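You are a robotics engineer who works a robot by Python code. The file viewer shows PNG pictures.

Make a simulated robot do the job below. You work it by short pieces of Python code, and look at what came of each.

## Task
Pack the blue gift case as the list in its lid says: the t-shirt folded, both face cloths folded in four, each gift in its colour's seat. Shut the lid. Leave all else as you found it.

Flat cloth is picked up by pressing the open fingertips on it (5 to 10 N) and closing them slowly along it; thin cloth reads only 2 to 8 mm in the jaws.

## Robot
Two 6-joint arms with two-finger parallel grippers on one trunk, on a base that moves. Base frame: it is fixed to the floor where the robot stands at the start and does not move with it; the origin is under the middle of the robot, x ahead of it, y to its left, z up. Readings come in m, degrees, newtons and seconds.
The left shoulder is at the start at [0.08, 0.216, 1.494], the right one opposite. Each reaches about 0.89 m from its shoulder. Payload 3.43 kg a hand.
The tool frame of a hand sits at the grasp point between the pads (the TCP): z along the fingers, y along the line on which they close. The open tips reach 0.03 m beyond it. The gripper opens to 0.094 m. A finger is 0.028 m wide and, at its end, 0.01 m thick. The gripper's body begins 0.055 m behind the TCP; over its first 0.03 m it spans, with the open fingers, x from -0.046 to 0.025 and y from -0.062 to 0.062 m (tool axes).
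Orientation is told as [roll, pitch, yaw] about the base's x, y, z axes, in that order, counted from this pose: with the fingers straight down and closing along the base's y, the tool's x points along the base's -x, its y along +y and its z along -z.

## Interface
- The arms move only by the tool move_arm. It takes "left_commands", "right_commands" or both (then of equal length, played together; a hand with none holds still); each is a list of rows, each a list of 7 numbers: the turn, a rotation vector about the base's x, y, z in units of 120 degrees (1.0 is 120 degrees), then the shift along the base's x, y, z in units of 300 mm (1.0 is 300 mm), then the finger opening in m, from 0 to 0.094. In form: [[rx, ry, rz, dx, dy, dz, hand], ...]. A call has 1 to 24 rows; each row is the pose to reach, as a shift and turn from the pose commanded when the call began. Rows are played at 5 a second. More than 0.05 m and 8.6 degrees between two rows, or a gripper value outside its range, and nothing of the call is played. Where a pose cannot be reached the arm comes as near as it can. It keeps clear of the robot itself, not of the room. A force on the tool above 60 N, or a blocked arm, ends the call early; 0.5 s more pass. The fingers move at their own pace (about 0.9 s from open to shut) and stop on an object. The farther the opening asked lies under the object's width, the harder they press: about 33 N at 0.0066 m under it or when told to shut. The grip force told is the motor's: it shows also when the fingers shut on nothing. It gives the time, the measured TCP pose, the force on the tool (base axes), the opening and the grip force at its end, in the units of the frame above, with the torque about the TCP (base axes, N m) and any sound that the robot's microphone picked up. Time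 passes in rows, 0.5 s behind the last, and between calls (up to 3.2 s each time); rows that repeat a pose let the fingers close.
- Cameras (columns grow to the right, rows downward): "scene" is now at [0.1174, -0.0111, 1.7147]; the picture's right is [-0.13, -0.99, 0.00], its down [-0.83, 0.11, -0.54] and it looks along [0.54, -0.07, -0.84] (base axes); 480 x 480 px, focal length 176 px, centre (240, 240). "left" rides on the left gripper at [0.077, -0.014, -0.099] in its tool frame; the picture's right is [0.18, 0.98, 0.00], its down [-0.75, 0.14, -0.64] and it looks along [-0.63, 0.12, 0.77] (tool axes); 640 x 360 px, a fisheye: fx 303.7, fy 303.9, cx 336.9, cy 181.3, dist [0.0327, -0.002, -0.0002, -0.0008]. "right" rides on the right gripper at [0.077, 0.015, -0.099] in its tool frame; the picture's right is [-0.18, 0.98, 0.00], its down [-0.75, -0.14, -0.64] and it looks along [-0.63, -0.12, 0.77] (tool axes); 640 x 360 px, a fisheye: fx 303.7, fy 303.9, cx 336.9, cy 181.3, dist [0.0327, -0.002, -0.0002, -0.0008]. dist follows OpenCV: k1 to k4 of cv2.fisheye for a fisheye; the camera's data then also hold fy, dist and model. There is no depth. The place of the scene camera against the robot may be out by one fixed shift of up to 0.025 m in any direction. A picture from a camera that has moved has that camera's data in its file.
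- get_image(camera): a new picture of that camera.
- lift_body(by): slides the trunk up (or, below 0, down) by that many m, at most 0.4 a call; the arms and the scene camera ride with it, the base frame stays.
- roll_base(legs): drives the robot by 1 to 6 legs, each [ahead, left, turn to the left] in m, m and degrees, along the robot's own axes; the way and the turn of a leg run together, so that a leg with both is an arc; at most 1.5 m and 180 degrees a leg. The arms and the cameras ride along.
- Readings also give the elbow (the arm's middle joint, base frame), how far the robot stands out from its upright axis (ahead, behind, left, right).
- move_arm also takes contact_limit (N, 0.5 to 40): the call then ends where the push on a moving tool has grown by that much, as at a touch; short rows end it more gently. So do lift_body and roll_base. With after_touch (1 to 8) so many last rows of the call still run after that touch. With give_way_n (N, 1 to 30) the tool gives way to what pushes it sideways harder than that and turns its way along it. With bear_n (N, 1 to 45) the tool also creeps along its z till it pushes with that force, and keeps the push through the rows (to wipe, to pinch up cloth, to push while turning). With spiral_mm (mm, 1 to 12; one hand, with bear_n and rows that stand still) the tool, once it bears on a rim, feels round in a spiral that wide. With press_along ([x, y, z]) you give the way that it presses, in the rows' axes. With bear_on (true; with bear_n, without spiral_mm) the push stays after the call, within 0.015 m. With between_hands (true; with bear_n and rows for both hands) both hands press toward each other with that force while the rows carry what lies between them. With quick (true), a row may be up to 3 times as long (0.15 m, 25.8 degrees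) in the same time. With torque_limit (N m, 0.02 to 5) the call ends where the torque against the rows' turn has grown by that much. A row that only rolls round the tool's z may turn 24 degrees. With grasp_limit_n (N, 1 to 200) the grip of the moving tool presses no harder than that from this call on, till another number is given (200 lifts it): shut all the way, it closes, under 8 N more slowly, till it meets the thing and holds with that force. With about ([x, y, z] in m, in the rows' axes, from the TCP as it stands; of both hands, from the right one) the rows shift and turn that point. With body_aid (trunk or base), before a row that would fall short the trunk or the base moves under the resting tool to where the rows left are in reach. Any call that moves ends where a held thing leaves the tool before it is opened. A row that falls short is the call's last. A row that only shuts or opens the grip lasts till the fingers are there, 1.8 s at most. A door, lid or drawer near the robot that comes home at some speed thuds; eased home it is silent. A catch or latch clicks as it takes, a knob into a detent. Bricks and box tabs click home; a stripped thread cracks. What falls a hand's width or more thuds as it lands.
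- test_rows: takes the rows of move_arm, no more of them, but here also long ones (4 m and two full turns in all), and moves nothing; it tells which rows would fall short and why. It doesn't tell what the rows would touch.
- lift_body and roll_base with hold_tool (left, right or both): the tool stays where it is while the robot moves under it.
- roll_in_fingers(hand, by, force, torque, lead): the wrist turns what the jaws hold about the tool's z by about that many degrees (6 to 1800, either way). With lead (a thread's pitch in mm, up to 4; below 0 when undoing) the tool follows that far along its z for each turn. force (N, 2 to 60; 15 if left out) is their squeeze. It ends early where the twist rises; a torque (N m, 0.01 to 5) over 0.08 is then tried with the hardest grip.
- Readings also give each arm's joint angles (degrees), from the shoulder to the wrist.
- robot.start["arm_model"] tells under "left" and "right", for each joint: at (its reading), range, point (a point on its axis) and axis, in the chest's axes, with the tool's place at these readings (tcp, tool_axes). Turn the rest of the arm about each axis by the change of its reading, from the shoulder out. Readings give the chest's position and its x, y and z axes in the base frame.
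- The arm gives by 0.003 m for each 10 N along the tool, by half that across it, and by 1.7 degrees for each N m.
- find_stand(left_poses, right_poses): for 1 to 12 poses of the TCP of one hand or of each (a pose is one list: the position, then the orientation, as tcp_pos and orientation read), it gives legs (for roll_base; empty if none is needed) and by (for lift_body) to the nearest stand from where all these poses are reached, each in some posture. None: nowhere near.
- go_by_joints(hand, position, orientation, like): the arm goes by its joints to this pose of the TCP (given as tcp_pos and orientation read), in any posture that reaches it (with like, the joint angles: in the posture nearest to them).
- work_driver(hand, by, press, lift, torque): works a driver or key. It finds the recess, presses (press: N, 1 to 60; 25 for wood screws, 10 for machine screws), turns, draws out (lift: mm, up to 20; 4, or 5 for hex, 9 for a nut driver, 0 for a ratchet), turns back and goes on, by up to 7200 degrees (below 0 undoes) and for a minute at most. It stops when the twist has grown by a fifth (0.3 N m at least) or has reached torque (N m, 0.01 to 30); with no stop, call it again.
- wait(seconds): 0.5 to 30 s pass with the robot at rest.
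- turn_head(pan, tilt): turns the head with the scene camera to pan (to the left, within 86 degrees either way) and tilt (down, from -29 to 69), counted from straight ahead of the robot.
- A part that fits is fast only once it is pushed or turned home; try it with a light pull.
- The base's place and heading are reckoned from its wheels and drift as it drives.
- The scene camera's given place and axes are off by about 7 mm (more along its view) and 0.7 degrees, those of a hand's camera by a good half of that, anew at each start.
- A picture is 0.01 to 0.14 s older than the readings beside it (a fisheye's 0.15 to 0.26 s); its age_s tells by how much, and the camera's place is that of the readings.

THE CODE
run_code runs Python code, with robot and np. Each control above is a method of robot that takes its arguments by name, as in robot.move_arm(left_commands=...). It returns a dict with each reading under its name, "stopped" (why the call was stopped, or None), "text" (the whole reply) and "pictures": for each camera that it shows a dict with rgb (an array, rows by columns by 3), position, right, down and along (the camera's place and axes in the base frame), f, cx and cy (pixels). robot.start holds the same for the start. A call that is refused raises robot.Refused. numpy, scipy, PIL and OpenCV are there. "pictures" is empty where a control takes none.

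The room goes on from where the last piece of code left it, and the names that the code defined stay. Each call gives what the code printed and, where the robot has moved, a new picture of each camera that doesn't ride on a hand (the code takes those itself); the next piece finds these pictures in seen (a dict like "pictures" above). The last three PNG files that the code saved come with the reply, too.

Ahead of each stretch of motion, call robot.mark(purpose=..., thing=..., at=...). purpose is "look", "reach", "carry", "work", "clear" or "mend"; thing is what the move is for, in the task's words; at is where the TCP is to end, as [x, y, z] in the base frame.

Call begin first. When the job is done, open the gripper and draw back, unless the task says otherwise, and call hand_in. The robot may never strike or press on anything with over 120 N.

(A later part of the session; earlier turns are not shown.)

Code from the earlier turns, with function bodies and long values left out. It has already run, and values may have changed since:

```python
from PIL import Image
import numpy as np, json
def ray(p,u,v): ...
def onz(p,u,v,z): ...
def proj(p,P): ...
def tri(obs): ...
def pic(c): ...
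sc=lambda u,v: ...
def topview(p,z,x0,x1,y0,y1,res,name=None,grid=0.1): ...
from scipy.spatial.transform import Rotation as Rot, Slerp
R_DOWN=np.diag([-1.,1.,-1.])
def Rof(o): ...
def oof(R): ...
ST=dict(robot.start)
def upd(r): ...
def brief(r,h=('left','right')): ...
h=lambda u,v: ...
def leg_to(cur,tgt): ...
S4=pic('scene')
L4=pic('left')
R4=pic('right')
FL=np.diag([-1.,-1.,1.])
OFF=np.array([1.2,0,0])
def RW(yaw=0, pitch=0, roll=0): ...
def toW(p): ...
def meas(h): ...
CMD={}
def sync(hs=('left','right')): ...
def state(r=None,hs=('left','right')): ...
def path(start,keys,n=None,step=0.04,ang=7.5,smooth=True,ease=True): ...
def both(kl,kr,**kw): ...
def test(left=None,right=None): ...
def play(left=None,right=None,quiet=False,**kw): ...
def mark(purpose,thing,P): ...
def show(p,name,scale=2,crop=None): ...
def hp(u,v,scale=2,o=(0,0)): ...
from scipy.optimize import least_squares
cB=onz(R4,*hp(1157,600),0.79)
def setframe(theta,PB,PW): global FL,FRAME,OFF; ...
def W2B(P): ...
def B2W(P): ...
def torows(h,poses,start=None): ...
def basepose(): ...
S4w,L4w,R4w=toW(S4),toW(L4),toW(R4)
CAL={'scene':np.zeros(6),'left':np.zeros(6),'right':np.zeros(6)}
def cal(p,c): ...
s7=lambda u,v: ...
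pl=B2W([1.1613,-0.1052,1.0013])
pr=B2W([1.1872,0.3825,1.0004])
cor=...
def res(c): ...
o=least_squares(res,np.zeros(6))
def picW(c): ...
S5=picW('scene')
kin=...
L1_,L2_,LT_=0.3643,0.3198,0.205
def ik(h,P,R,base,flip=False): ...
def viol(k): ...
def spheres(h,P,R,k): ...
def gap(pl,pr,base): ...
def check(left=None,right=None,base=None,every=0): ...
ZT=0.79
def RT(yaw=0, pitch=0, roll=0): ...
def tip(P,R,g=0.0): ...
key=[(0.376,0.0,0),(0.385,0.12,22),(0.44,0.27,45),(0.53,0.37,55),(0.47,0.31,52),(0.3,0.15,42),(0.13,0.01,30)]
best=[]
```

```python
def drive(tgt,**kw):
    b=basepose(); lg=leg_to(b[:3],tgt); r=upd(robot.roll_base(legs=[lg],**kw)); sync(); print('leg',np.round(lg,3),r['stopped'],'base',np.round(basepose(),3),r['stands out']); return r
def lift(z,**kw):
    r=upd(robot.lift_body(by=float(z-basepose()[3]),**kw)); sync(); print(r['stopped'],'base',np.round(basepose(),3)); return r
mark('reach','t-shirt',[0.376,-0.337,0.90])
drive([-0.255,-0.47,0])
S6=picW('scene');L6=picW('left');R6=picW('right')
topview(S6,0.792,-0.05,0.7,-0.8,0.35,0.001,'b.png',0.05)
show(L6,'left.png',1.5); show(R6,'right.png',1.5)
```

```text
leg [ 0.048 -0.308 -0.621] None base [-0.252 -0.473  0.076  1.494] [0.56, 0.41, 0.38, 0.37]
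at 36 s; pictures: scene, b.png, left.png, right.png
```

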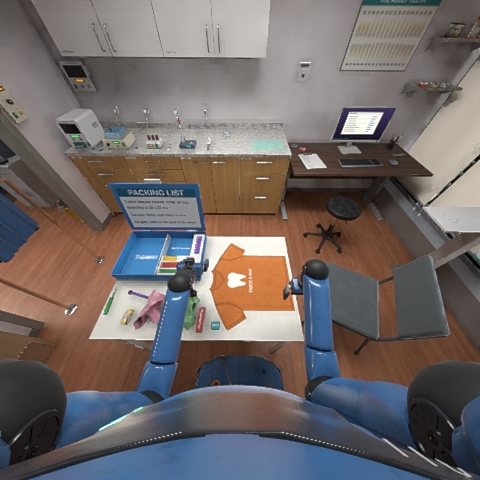

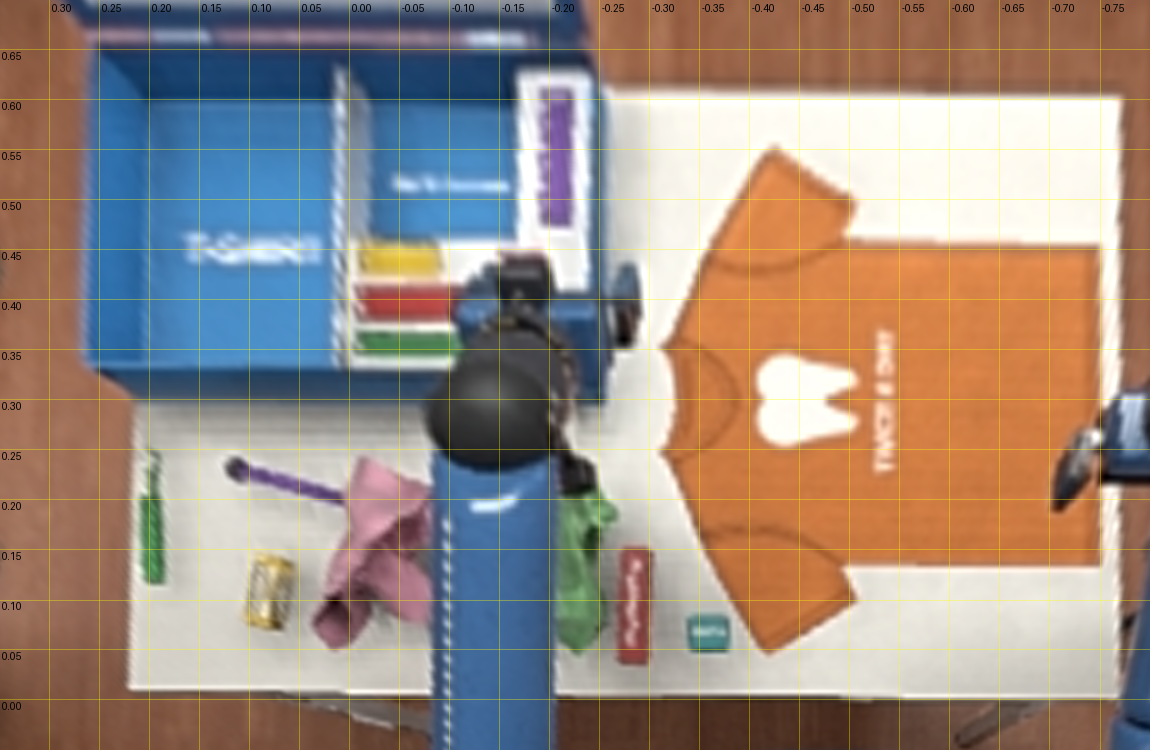

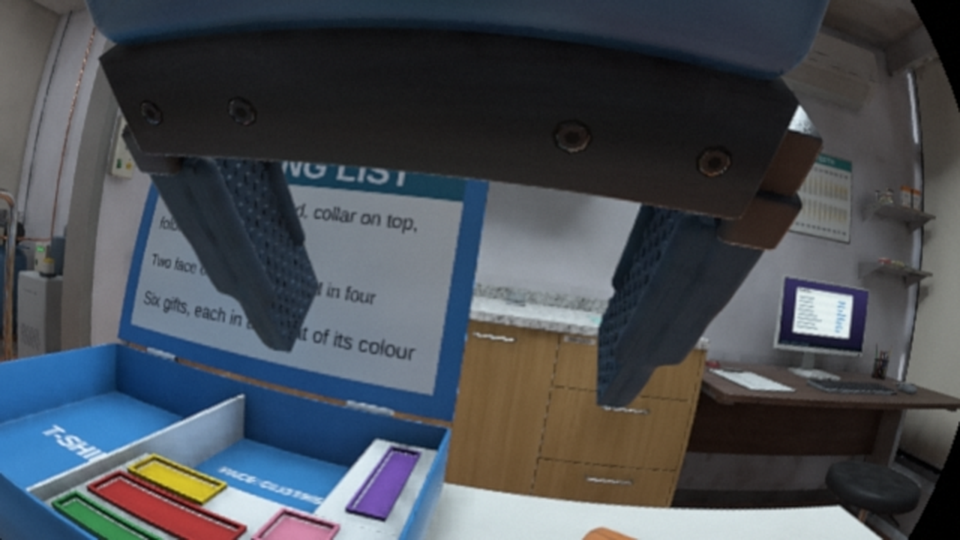

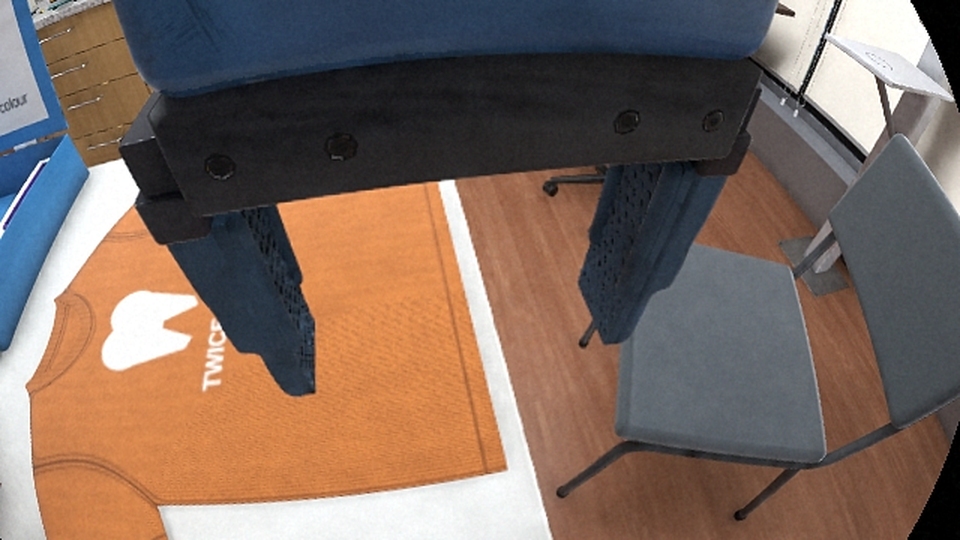

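```python
for n,uv in dict(neckN=(26,388),neckF=(54,299),pitN=(160,506),hemN=(508,471)).items(): print(n,onz(R6,*hp(*uv,1.5),0.792).round(4))
l,r_=both([(np.array([0.38,-0.345,1.12]),RT(-90),0.045)],[(np.array([0.38,-0.725,1.12]),RT(90),0.045)])
check(l,r_); print(test(l,r_))
mark('reach','t-shirt',[0.38,-0.345,0.90])
play(l,r_)
L7=picW('left');R7=picW('right')
lift(1.28); state()
S8=picW('scene');L8=picW('left');R8=picW('right')
a=topview(L7,0.792,-0.05,0.7,-0.85,0.0,0.001,None,0.05); b=topview(R7,0.792,-0.05,0.7,-0.85,0.0,0.001,None,0.05)
def side(ims,name):
    W=sum(i.width for i in ims); o=Image.new('RGB',(W,max(i.height for i in ims))); x=0
    for i in ims: o.paste(i,(x,0)); x+=i.width
    o.save(name)
side([a,b],'a.png')
side([topview(L8,0.792,0.1,0.6,-0.6,-0.15,0.0006,None,0.05),topview(R8,0.792,0.1,0.6,-0.85,-0.4,0.0006,None,0.05)],'b.png')
```

```text
neckN [ 0.2431 -0.3218  0.792 ]
neckF [ 0.351  -0.3194  0.792 ]
pitN [ 0.1348 -0.5019  0.792 ]
hemN [ 0.1337 -0.7536  0.792 ]
worst violation L 0.6 R 4.1, gap 0.280
right hand would fall short: row 6, 7, 8, 9, 10, 11, 12 (row 6: joint 5 at its end (1 is at the shoulder); short by 0.022 m and 7.0 degrees; another posture of the arm reaches the last pose; with body_aid the robot looks for a place from which the rows are in reach)
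t 38.4 stopped: None ['right hand out of reach, approached as far as the arm can: row 6 (row 6: joint 5 at its end (1 is at the shoulder); short by 0.022 m and 7.0 degrees)']
  left [ 0.3174 -0.3071  1.0616] yaw -43.1 pitch 29.0 roll 12.0 F [-0.7 -1.  -0.1] w 0.074 ff 0.0 q [-1.6, 7.7, 0.0, 106.7, 9.2, -84.6, -36.9]
  right [ 0.2209 -0.7225  1.0386] yaw 30.3 pitch 0.4 roll -0.1 F [ 0.6 -1.3 -0.4] w 0.074 ff 0.0 q [4.5, 8.4, 0.0, 107.1, 0.1, -115.1, -34.7]
None base [-0.252 -0.477  0.052  1.28 ]
  left [ 0.3177 -0.3077  0.8487] yaw -43.3 pitch 29.0 roll 12.1 F [-0.4 -3.2  2. ] w 0.074 ff 0.0 q [-1.7, 7.7, 0.0, 106.7, 9.2, -84.6, -36.9]
  right [ 0.221  -0.7227  0.8252] yaw 30.3 pitch 0.4 roll -0.2 F [-0.1 -1.4 -0.6] w 0.074 ff 0.0 q [4.5, 8.4, 0.0, 107.0, 0.1, -115.0, -34.8]
at 42 s; pictures: scene, a.png, b.png
```

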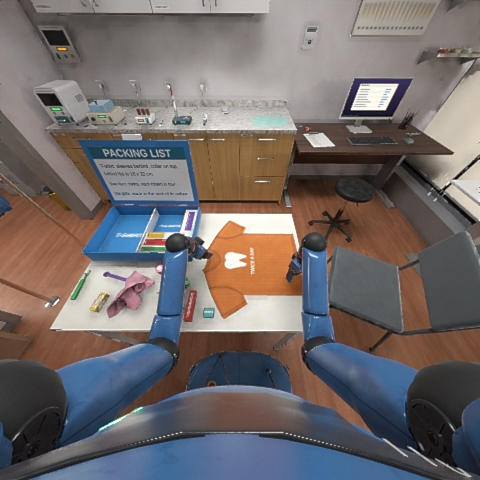

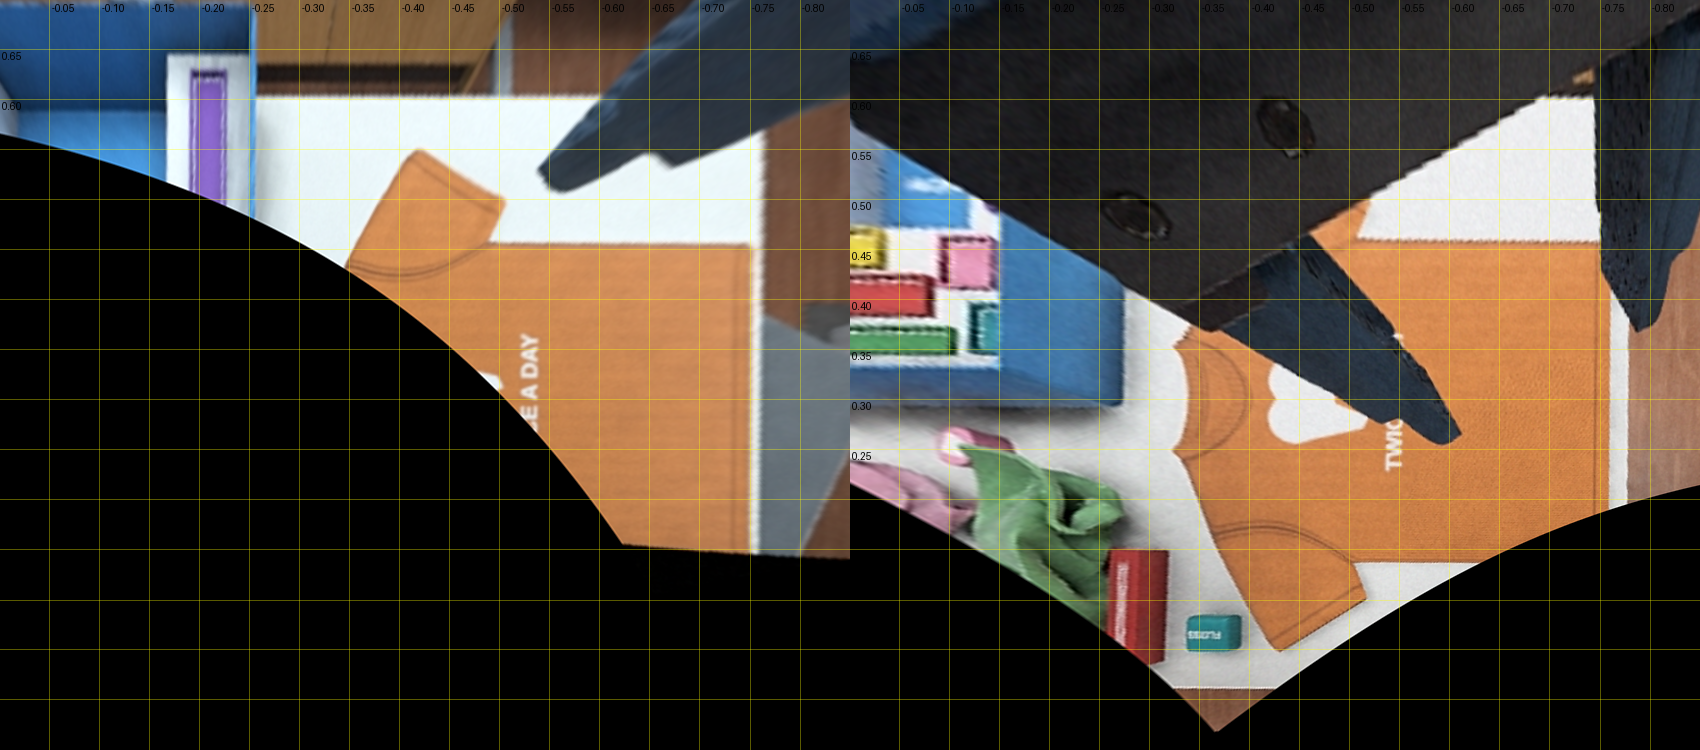

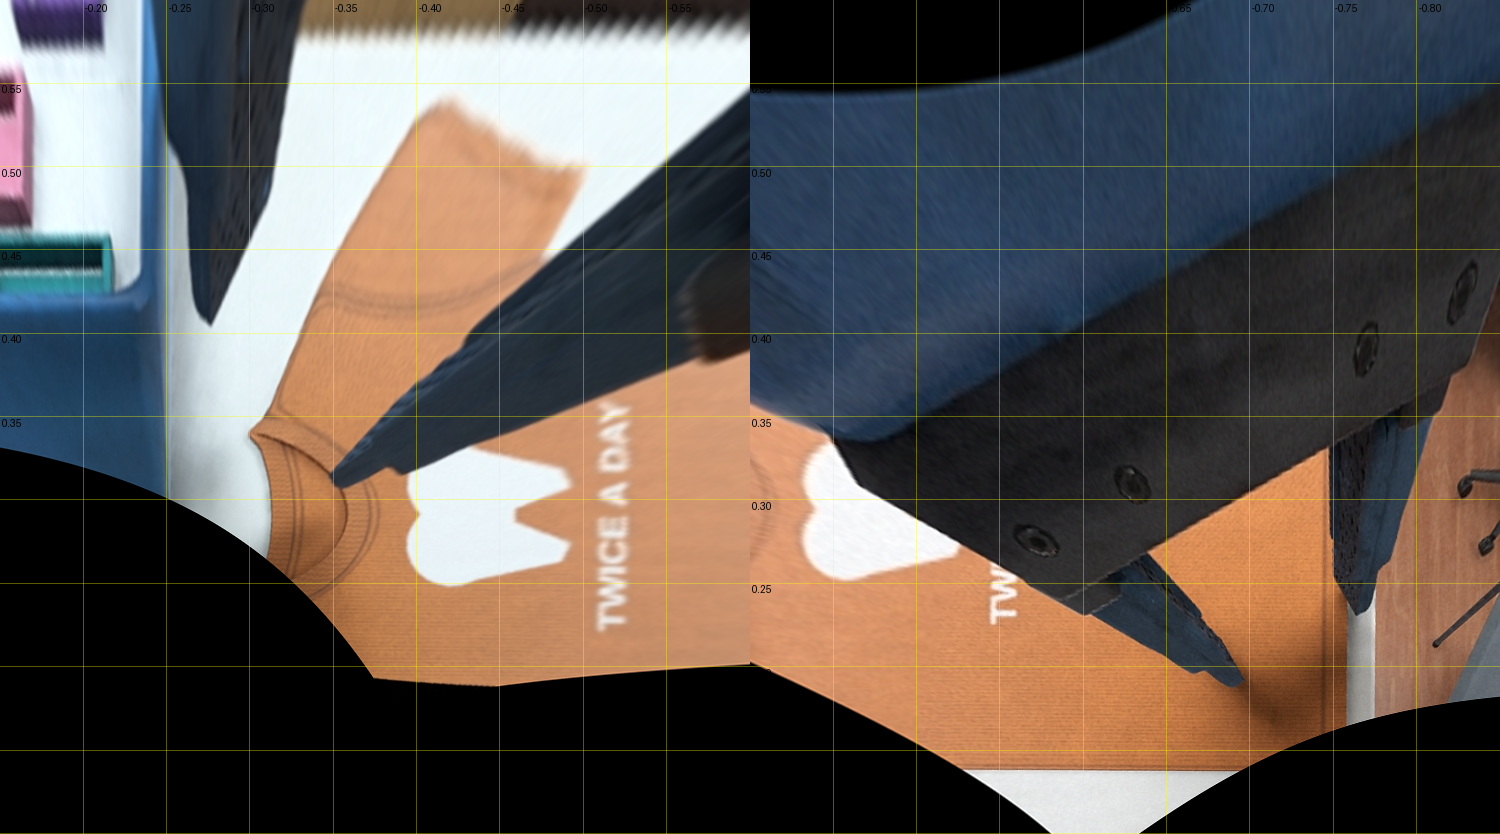

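```python
_play=play
def play(left=None,right=None,quiet=False,**kw):
    t=test(left,right)
    if 'every row is in reach' not in t: raise RuntimeError('not played: '+t)
    r=_play(left,right,quiet,**kw)
    if 'out of reach' in r['text'] or 'short by' in r['text']: raise RuntimeError('fell short: '+r['text'])
    if r['stopped'] and 'contact_limit' not in kw: raise RuntimeError('stopped: '+str(r['stopped']))
    return r
show(L8,'left.png',2.5); show(R8,'right.png',2.5); show(L7,'a.png',2)
```

```text
at 42 s; pictures: left.png, right.png, a.png
```

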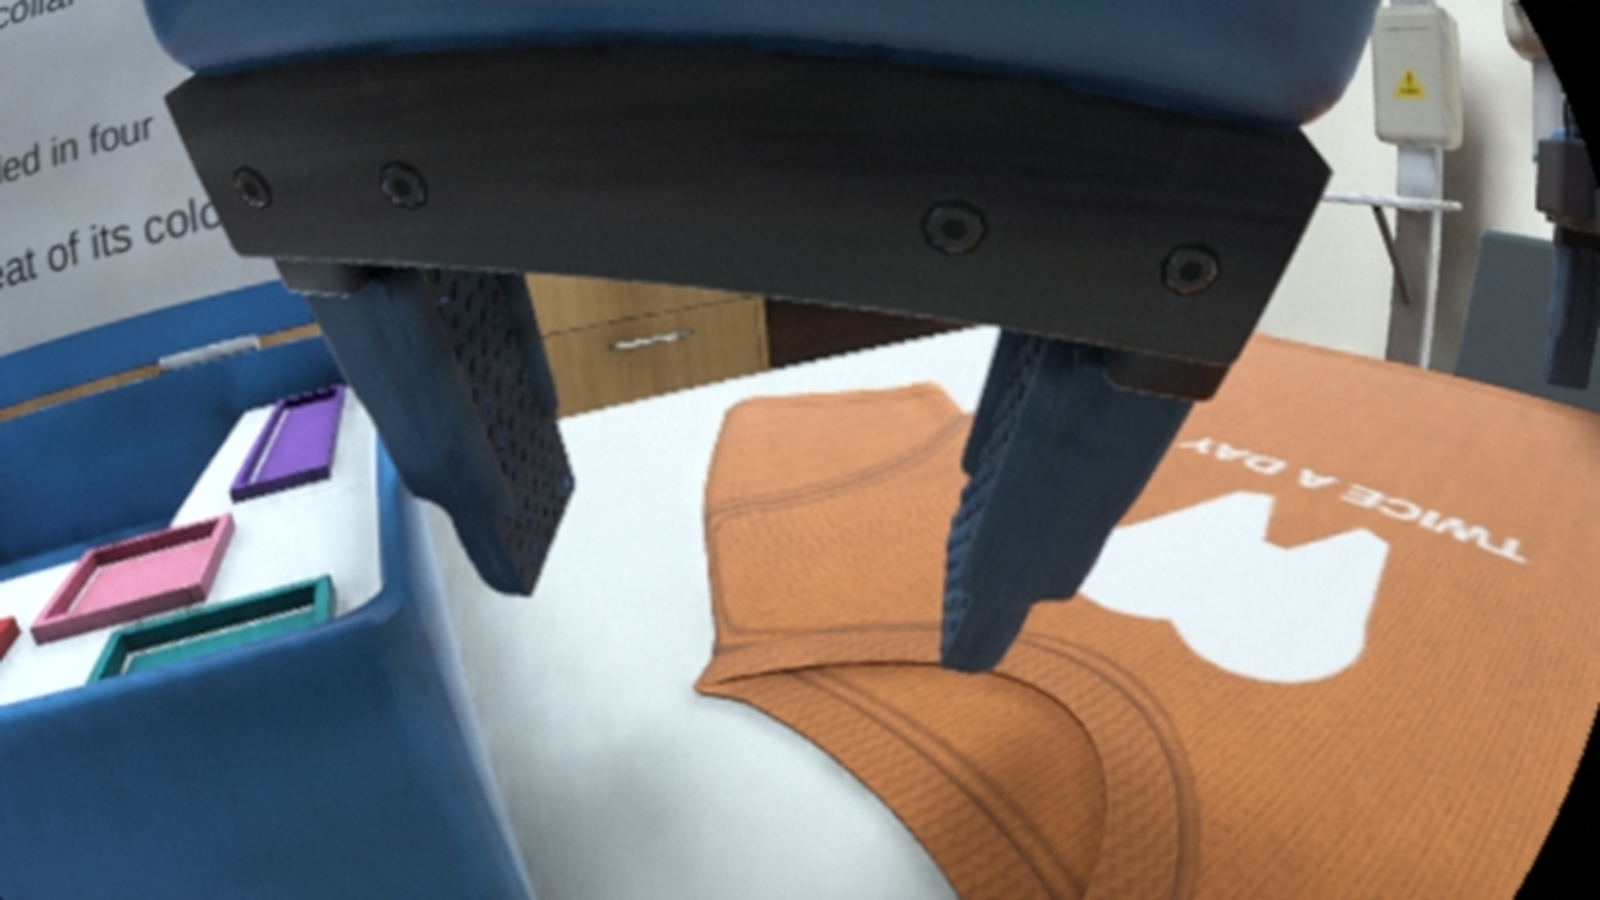

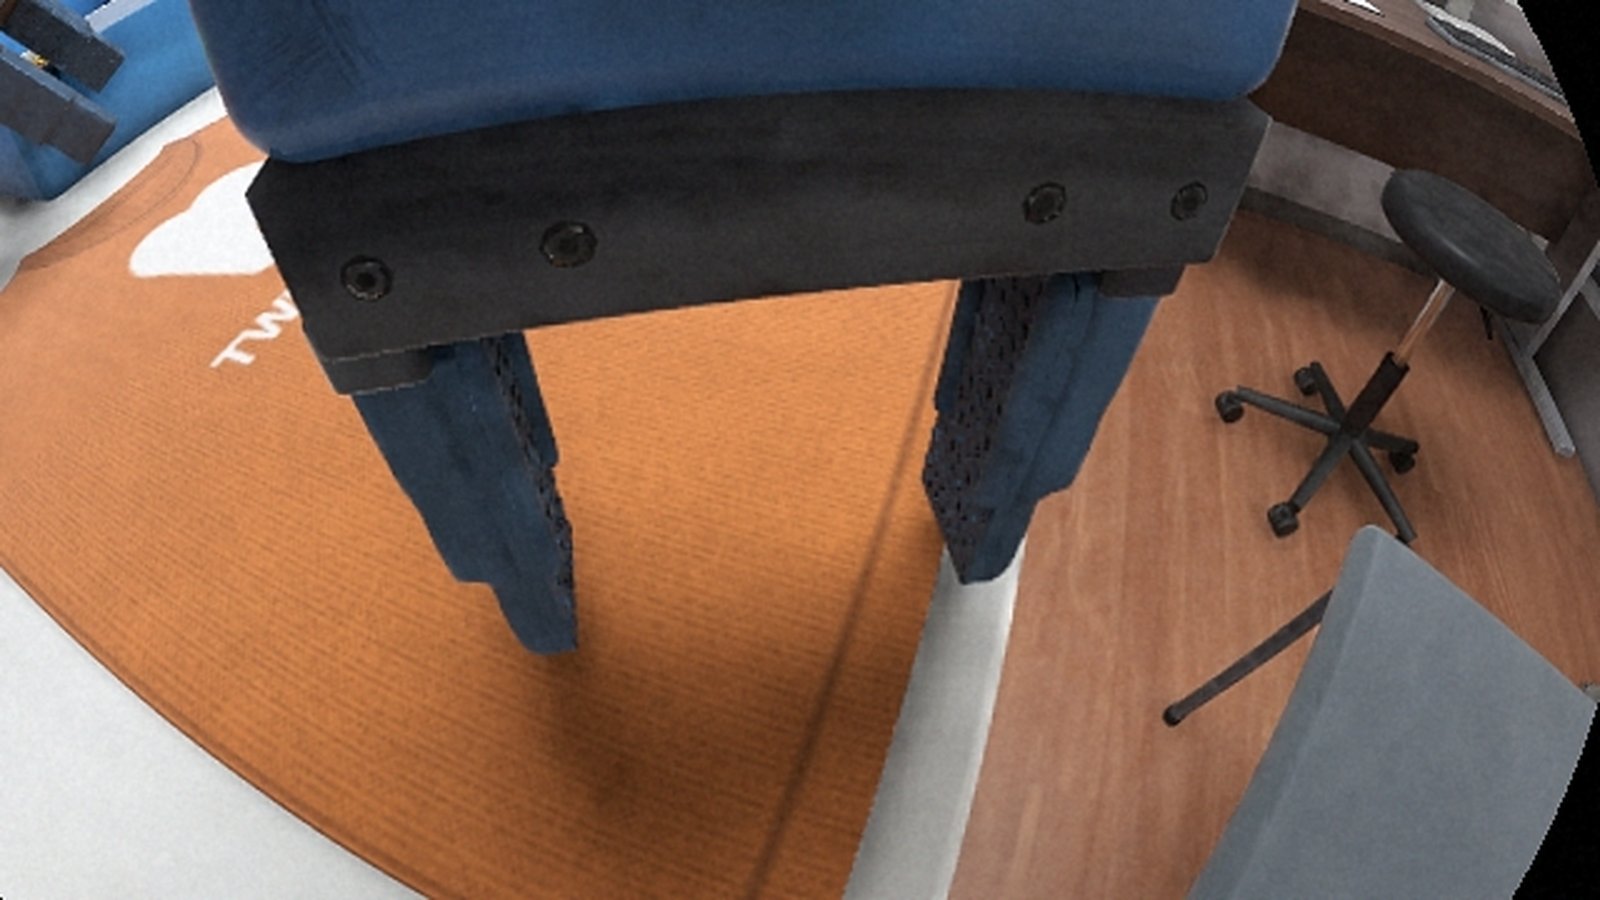

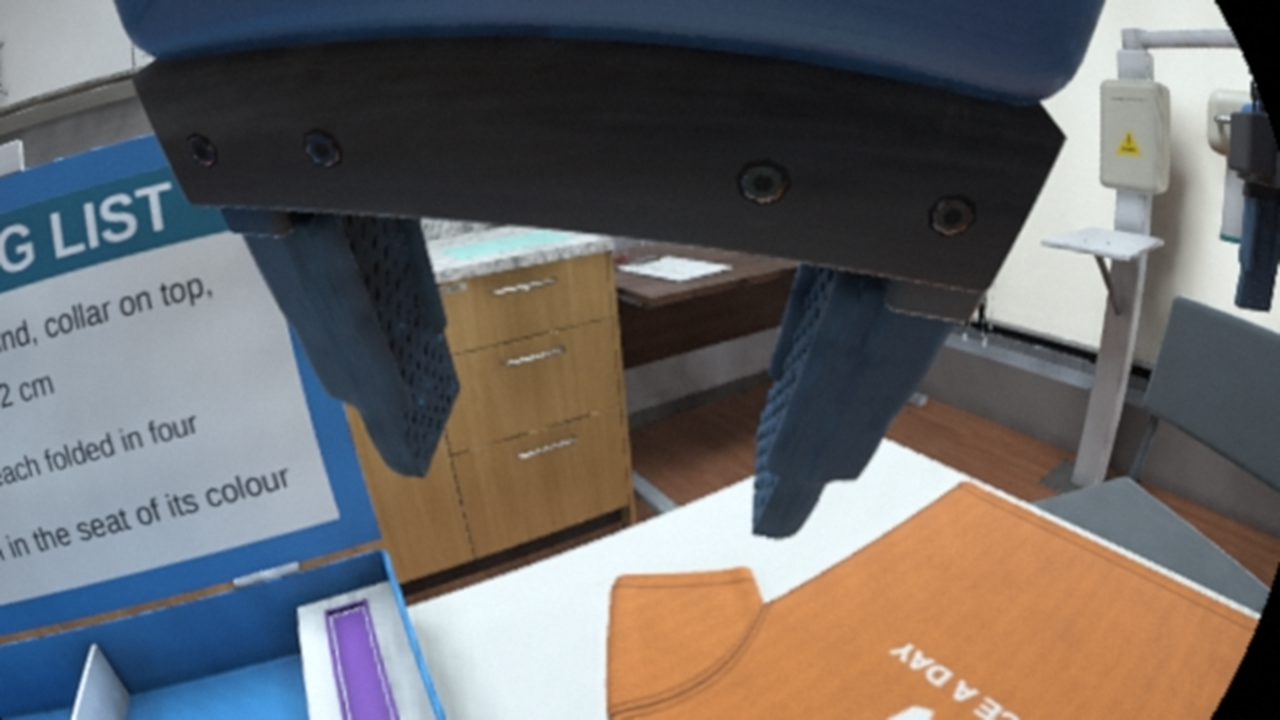

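```python
l,r_=both([(np.array([0.345,-0.335,0.885]),RT(-60,15),0.065),(np.array([0.38,-0.345,0.885]),RT(-90),0.05)],[(np.array([0.30,-0.728,0.865]),RT(55),0.065),(np.array([0.38,-0.733,0.885]),RT(90),0.05)])
check(l,r_)
mark('reach','t-shirt',[0.38,-0.345,0.885])
play(l,r_)
S9=picW('scene');L9=picW('left');R9=picW('right')
side([topview(L9,0.785,0.1,0.6,-0.7,-0.25,0.0006,None,0.05),topview(R9,0.785,0.1,0.6,-0.85,-0.4,0.0006,None,0.05)],'b.png')
```

```text
worst violation L -2.6 R 4.0, gap 0.271
Traceback (most recent call last):
  File "code16", line 5, in <module>
    play(l,r_)
    ~~~~^^^^^^
  File "code15", line 5, in play
    if 'every row is in reach' not in t: raise RuntimeError('not played: '+t)
                                         ^^^^^^^^^^^^^^^^^^^^^^^^^^^^^^^^^^^^
RuntimeError: not played: right hand would fall short: row 1, 2, 3, 4, 5 (row 1: joint 5 at its end (1 is at the shoulder); short by 0.011 m and 3.0 degrees; another posture of the arm reaches the last pose; with body_aid the robot looks for a place from which the rows are in reach)
at 42 s; pictures: scene
```

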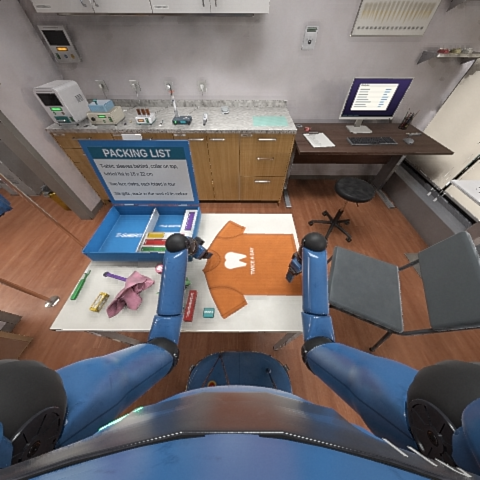

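```python
l,r_=both([(np.array([0.345,-0.335,0.885]),RT(-60,15),0.065),(np.array([0.38,-0.345,0.88]),RT(-90),0.05)],[(np.array([0.30,-0.728,0.855]),RT(55,7),0.065),(np.array([0.38,-0.733,0.88]),RT(90),0.05)])
check(l,r_)
mark('reach','t-shirt',[0.38,-0.345,0.88])
play(l,r_)
S9=picW('scene');L9=picW('left');R9=picW('right')
side([topview(L9,0.785,0.1,0.6,-0.7,-0.25,0.0006,None,0.05),topview(R9,0.785,0.1,0.6,-0.85,-0.4,0.0006,None,0.05)],'b.png')
```

```text
worst violation L -3.3 R 1.2, gap 0.272
t 43.9 stopped: None []
  left [ 0.3801 -0.3445  0.8796] yaw -89.7 pitch -0.1 roll -0.1 F [0.1 1.5 0.4] w 0.0496 ff 0.1 q [-8.7, 36.9, 0.0, 72.7, -0.1, -109.7, -81.1]
  right [ 0.3805 -0.733   0.8799] yaw 90.1 pitch -0.2 roll 0.1 F [ 0.3 -1.5 -1.4] w 0.0498 ff 0.1 q [4.2, 36.1, 0.0, 74.3, -0.3, -110.5, -94.4]
at 44 s; pictures: scene, b.png
```

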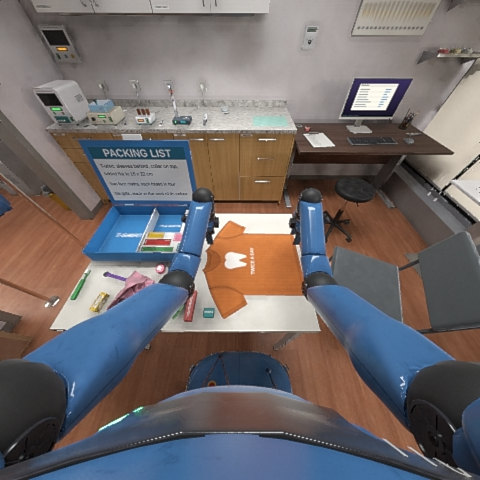

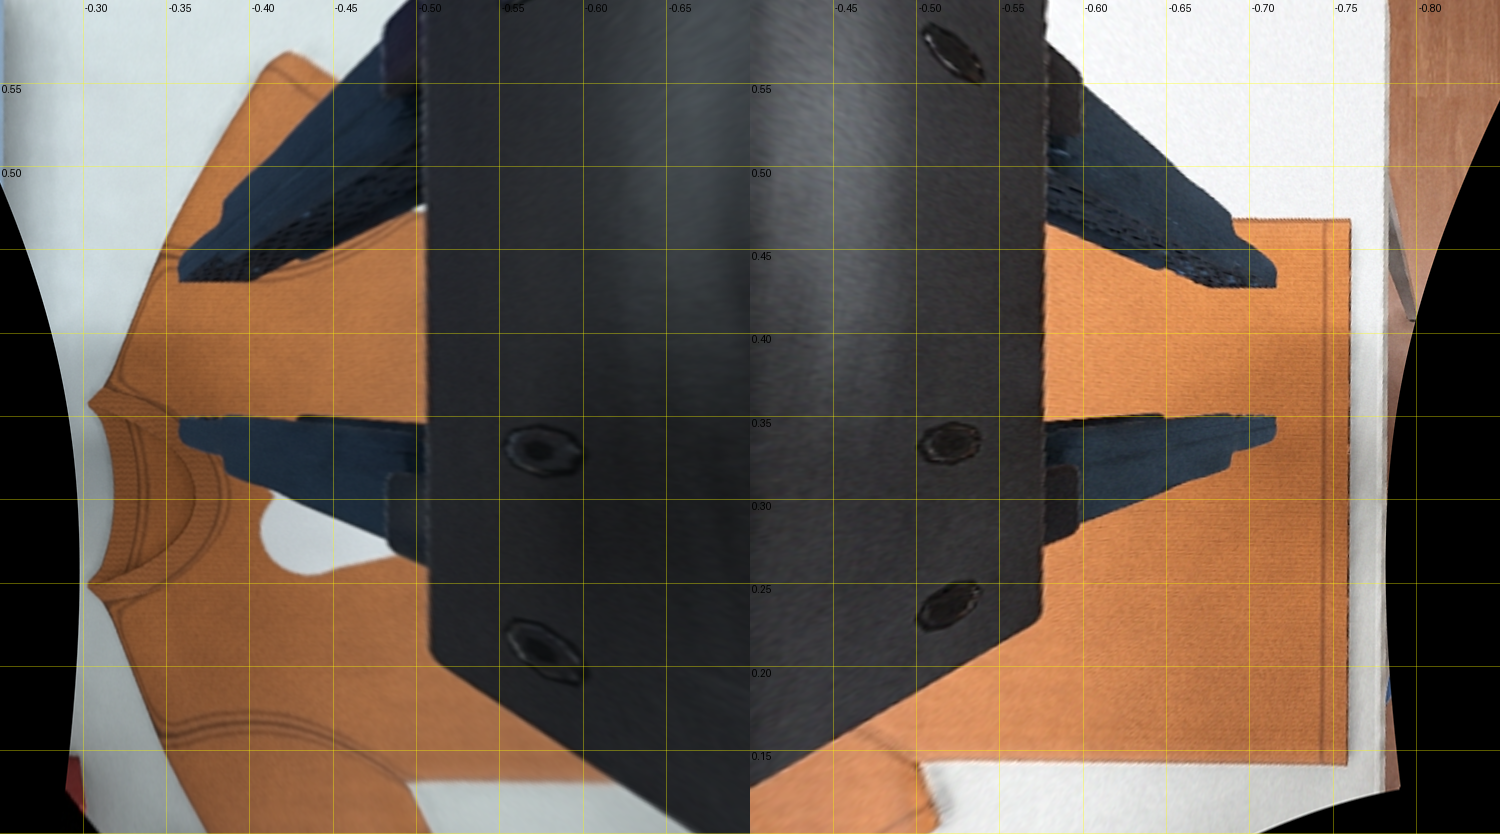

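```python
def rp(p,u,v,z,x1,y1,res,ox=0): return tuple(proj(p,[x1-v*res,y1-(u-ox)*res,z]))
OBS=[]
def add(cam,p,d,f):
    for n,uv in d.items(): OBS.append((cam,p,n,f(*uv)))
add('left',L9,dict(neckF=(87,404),neckN=(87,585),pitN=(407,781),slF=(290,50)),lambda u,v:rp(L9,u,v,0.785,0.6,-0.25,0.0006))
add('right',R9,dict(hemF=(1351,219),hemN=(1348,765),pitN=(921,762)),lambda u,v:rp(R9,u,v,0.785,0.6,-0.4,0.0006,750))
add('left',L7,dict(slF=(613,577),sl2F=(751,568),pitF=(765,604),hemF=(962,482)),lambda u,v:hp(u,v))
add('right',R7,dict(neckF=(1171,344),neckN=(1171,451),slN=(1279,651),sl2N=(1367,598),pitN=(1354,562),pitF=(1356,238)),lambda u,v:rp(R7,u,v,0.792,0.7,0,0.001,850))
add('left',L8,dict(neckF=(695,687),slF=(733,403),sl2F=(935,382),T=(1529,561)),lambda u,v:hp(u,v,2.5))
add('right',R8,dict(T=(211,367)),lambda u,v:hp(u,v,2.5))
add('right',R6,dict(neckN=(26,388),neckF=(54,299),pitN=(160,506),hemN=(508,471),T=(204,391)),lambda u,v:hp(u,v,1.5))
names=sorted({o[2] for o in OBS})
P0={n:onz(o[1],*o[3],0.785)[:2] for o in OBS for n in [o[2]]}
FING=[]
def toolpose(p,cam):
    M=np.stack([p['right'],p['down'],p['along']],1); return M
pl,Rl=meas('left'); pr,Rr=meas('right')
TP={'left':(L9,pl,Rl),'right':(R9,pr,Rr)}
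FING=[('left',(0.014,0.025,0.03),rp(L9,179,281,0.785,0.6,-0.25,0.0006)),('left',(-0.014,0.025,0.03),rp(L9,250,281,0.785,0.6,-0.25,0.0006)),('left',(0.014,-0.025,0.03),rp(L9,179,418,0.785,0.6,-0.25,0.0006)),
('right',(0.014,-0.025,0.03),rp(R9,1276,287,0.785,0.6,-0.4,0.0006,750)),('right',(-0.014,-0.025,0.03),rp(R9,1210,288,0.785,0.6,-0.4,0.0006,750)),('right',(0.014,0.025,0.03),rp(R9,1276,416,0.785,0.6,-0.4,0.0006,750)),
('left',(0.014,0.047,0.03),hp(386,468)),('left',(-0.014,0.047,0.03),hp(423,382)),('left',(0.014,-0.047,0.03),hp(797,540)),
('right',(0.014,0.047,0.03),hp(420,524)),('right',(0.014,-0.047,0.03),hp(808,459)),('right',(-0.014,-0.047,0.03),hp(773,382))]
def res(x):
    C={'left':x[:6],'right':x[6:12]}; z=x[12]; out=[]
    for cam,p,n,uv in OBS:
        i=names.index(n); out+=list((proj(cal(p,C[cam]),[x[15+2*i],x[16+2*i],z])-uv)/1.2)
    for cam,q,uv in FING:
        p,t,R=TP[cam]; q=np.array(q)+[np.sign(q[0])*x[13],np.sign(q[1])*x[14],0]; out+=list((proj(cal(p,C[cam]),t+R@q)-uv)/1.5)
    return np.r_[out,x[0:3]/0.003,x[3:6]/0.006,x[6:9]/0.003,x[9:12]/0.006,x[13:15]/0.001]
x0=np.r_[np.zeros(12),0.785,0,0,np.concatenate([P0[n] for n in names])]
o=least_squares(res,x0,loss='soft_l1'); x=o.x
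print(x[:6].round(4),x[6:12].round(4),x[12:15].round(4)); print(o.fun.round(1))
PT={n:x[15+2*i:17+2*i].round(4) for i,n in enumerate(names)}; print(PT)
```

```text
[-0.0024  0.0004  0.0115  0.0027  0.0013 -0.0005] [ 0.0012  0.0004  0.001  -0.0001  0.0002 -0.0013] [ 7.824e-01 -9.000e-04  6.000e-04]
[ 0.3  0.1 -0.3 -0.  -0.1  0.7  1.7 -1.2  0.  -0.1  0.2  1.2  0.1  1.
 -1.7 -0.4  1.1  0.5 -0.  -0.1  0.4 -0.3  1.1 -1.3  0.  -0.1  0.  -0.
  0.  -0.   0.4  0.1 -0.   0.   0.1  0.4 -1.3  0.6 -0.8 -1.1  1.3 -0.8
  0.2 -0.   0.   1.2 -0.  -1.  -0.3  0.  -1.5  0.4 -1.4 -0.9 -0.1  0.1
  0.2 -0.2 -0.1  0.4  0.1 -0.  -0.4 -0.  -0.1  0.1  0.1 -0.2 -0.2  0.
 -0.3  0.3 -0.1 -0.6  0.6 -0.5  0.4  0.9 -0.8  0.1  3.8  0.4  0.2 -0.1
  0.4  0.1  0.3 -0.   0.  -0.2 -0.9  0.6]
{'T': array([ 0.231 , -0.5297]), 'hemF': array([ 0.4687, -0.7589]), 'hemN': array([ 0.1372, -0.7562]), 'neckF': array([ 0.3572, -0.3086]), 'neckN': array([ 0.2515, -0.3087]), 'pitF': array([ 0.4707, -0.498 ]), 'pitN': array([ 0.1379, -0.4956]), 'sl2F': array([ 0.5127, -0.5161]), 'sl2N': array([ 0.1012, -0.5098]), 'slF': array([ 0.5638, -0.4239]), 'slN': array([ 0.0467, -0.4196])}
at 44 s; pictures: none, as the robot has not moved
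```

```python
CAL['left']=x[:6].copy(); CAL['right']=x[6:12].copy(); ZT=0.78
def hold(h,n,g=None): return [(CMD[h][0],CMD[h][1],CMD[h][2] if g is None else g)]*n
def pinch(hs,force=8,wait=4,step=0.005):
    g0=max(CMD[h][2] for h in hs); k=int(np.ceil((g0-0.014)/step))
    a={}
    for h in hs:
        gs=[CMD[h][2]]*wait+list(np.linspace(CMD[h][2],0.014,k+1)[1:])+[0,0,0]
        a[h]=[(CMD[h][0],CMD[h][1],float(g)) for g in gs]
    r=_play(**a,bear_n=force); print([l for l in r['text'].split('\n') if not l.startswith(('left_','right_','chest','head','trunk','robot x','stands','t:'))]); return r
PL=np.array([0.391,-0.348,ZT+0.036]); PR=np.array([0.391,-0.741,ZT+0.036])
mark('reach','t-shirt',PL)
l,r_=both([(PL,RT(-90),0.05)],[(PR,RT(90),0.05)],step=0.02)
play(l,r_)
r=pinch(['left','right'])
def hands(name='hands.png',scale=1.5):
    global Lc,Rc,Sc
    Lc=picW('left');Rc=picW('right');Sc=picW('scene')
    side([Image.fromarray(p['rgb']).rotate(180).resize((int(640*scale),int(360*scale)),Image.LANCZOS) for p in(Lc,Rc)],name)
hands()
```

```text
t 45.2 stopped: None []
  left [ 0.3911 -0.3474  0.8145] yaw -89.6 pitch -0.1 roll -0.1 F [-0.2 -1.1  1.4] w 0.0496 ff 0.1 q [-8.8, 37.5, 0.0, 60.0, -0.1, -97.5, -80.8]
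  right [ 0.3915 -0.7406  0.8157] yaw 90.0 pitch -0.2 roll 0.2 F [-0.4 -1.5 -0.8] w 0.0498 ff 0.0 q [4.9, 36.6, 0.0, 61.8, -0.2, -98.5, -94.9]
t 53.5 stopped: None []
  left [ 0.3905 -0.348   0.8117] yaw -89.6 pitch 0.1 roll 0.3 F [-2.4 -0.5  8.4] w 0.0044 ff 33.5 q [-8.9, 37.6, 0.0, 59.0, 0.0, -96.5, -80.8]
  right [ 0.3915 -0.7404  0.8129] yaw 90.0 pitch -0.2 roll 0.0 F [-2.  -0.4  7.5] w 0.0048 ff 6.7 q [4.9, 36.8, 0.0, 60.6, -0.2, -97.5, -94.9]
["left joints allow a turn about the tool's z of: [90.0, -250.0]", "right joints allow a turn about the tool's z of: [260.0, -70.0]"]
at 54 s; pictures: scene, hands.png
```

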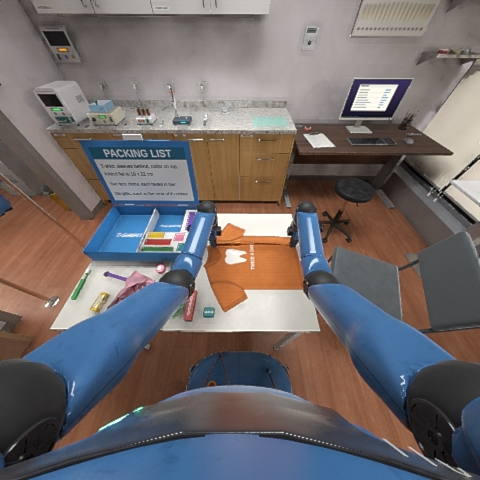

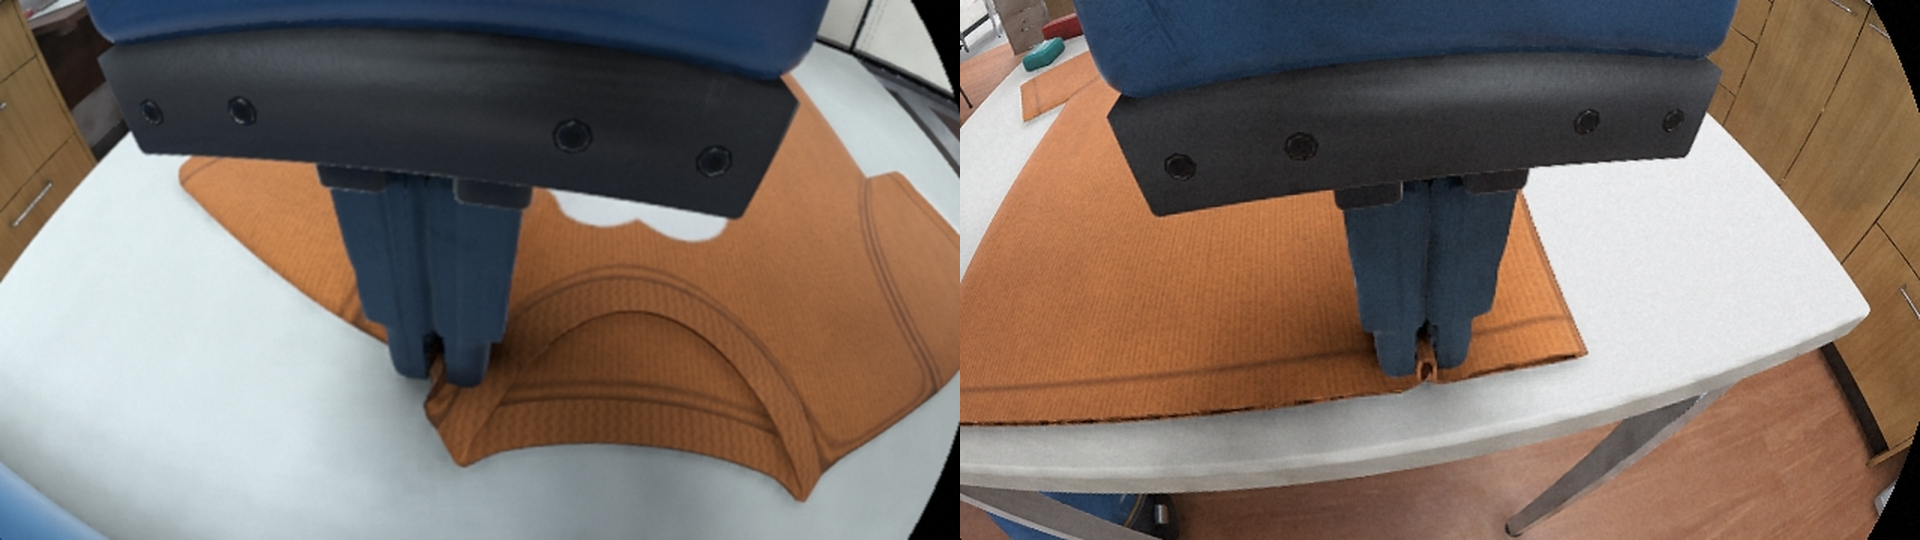

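```python
show(Rc,'a.png',6,(240,190,400,290))
YL,YR=-0.347,-0.742
key=[(0.385,0.03,3),(0.37,0.11,20),(0.40,0.24,42),(0.50,0.35,54)]
l,r_=both([tip((x,YL,ZT+z),RT(-90,p)) for x,z,p in key],[tip((x,YR,ZT+z),RT(90,p)) for x,z,p in key],step=0.022)
print(len(l)); check(l,r_)
mark('work','t-shirt',l[-1][0])
play(l,r_)
hands()
def scn(name='scene.png',crop=(120,140,360,340),s=5): show(Sc,name,s,crop)
scn()
```

```text
18
worst violation L -9.2 R -8.8, gap 0.291
t 58.2 stopped: None []
  left [ 0.4758 -0.3471  1.1427] yaw -89.8 pitch -0.1 roll 53.7 F [-2.8 -1.  -0.4] w 0.004 ff 33.0 q [-10.3, 41.6, 0.0, 101.2, -8.4, -89.5, -83.7]
  right [ 0.4759 -0.7424  1.1412] yaw 90.3 pitch -0.0 roll -53.8 F [-1.6 -1.7 -2.4] w 0.0046 ff 5.0 q [6.1, 40.8, 0.0, 102.5, 5.1, -89.6, -93.8]
at 58 s; pictures: scene, a.png, hands.png, scene.png
```

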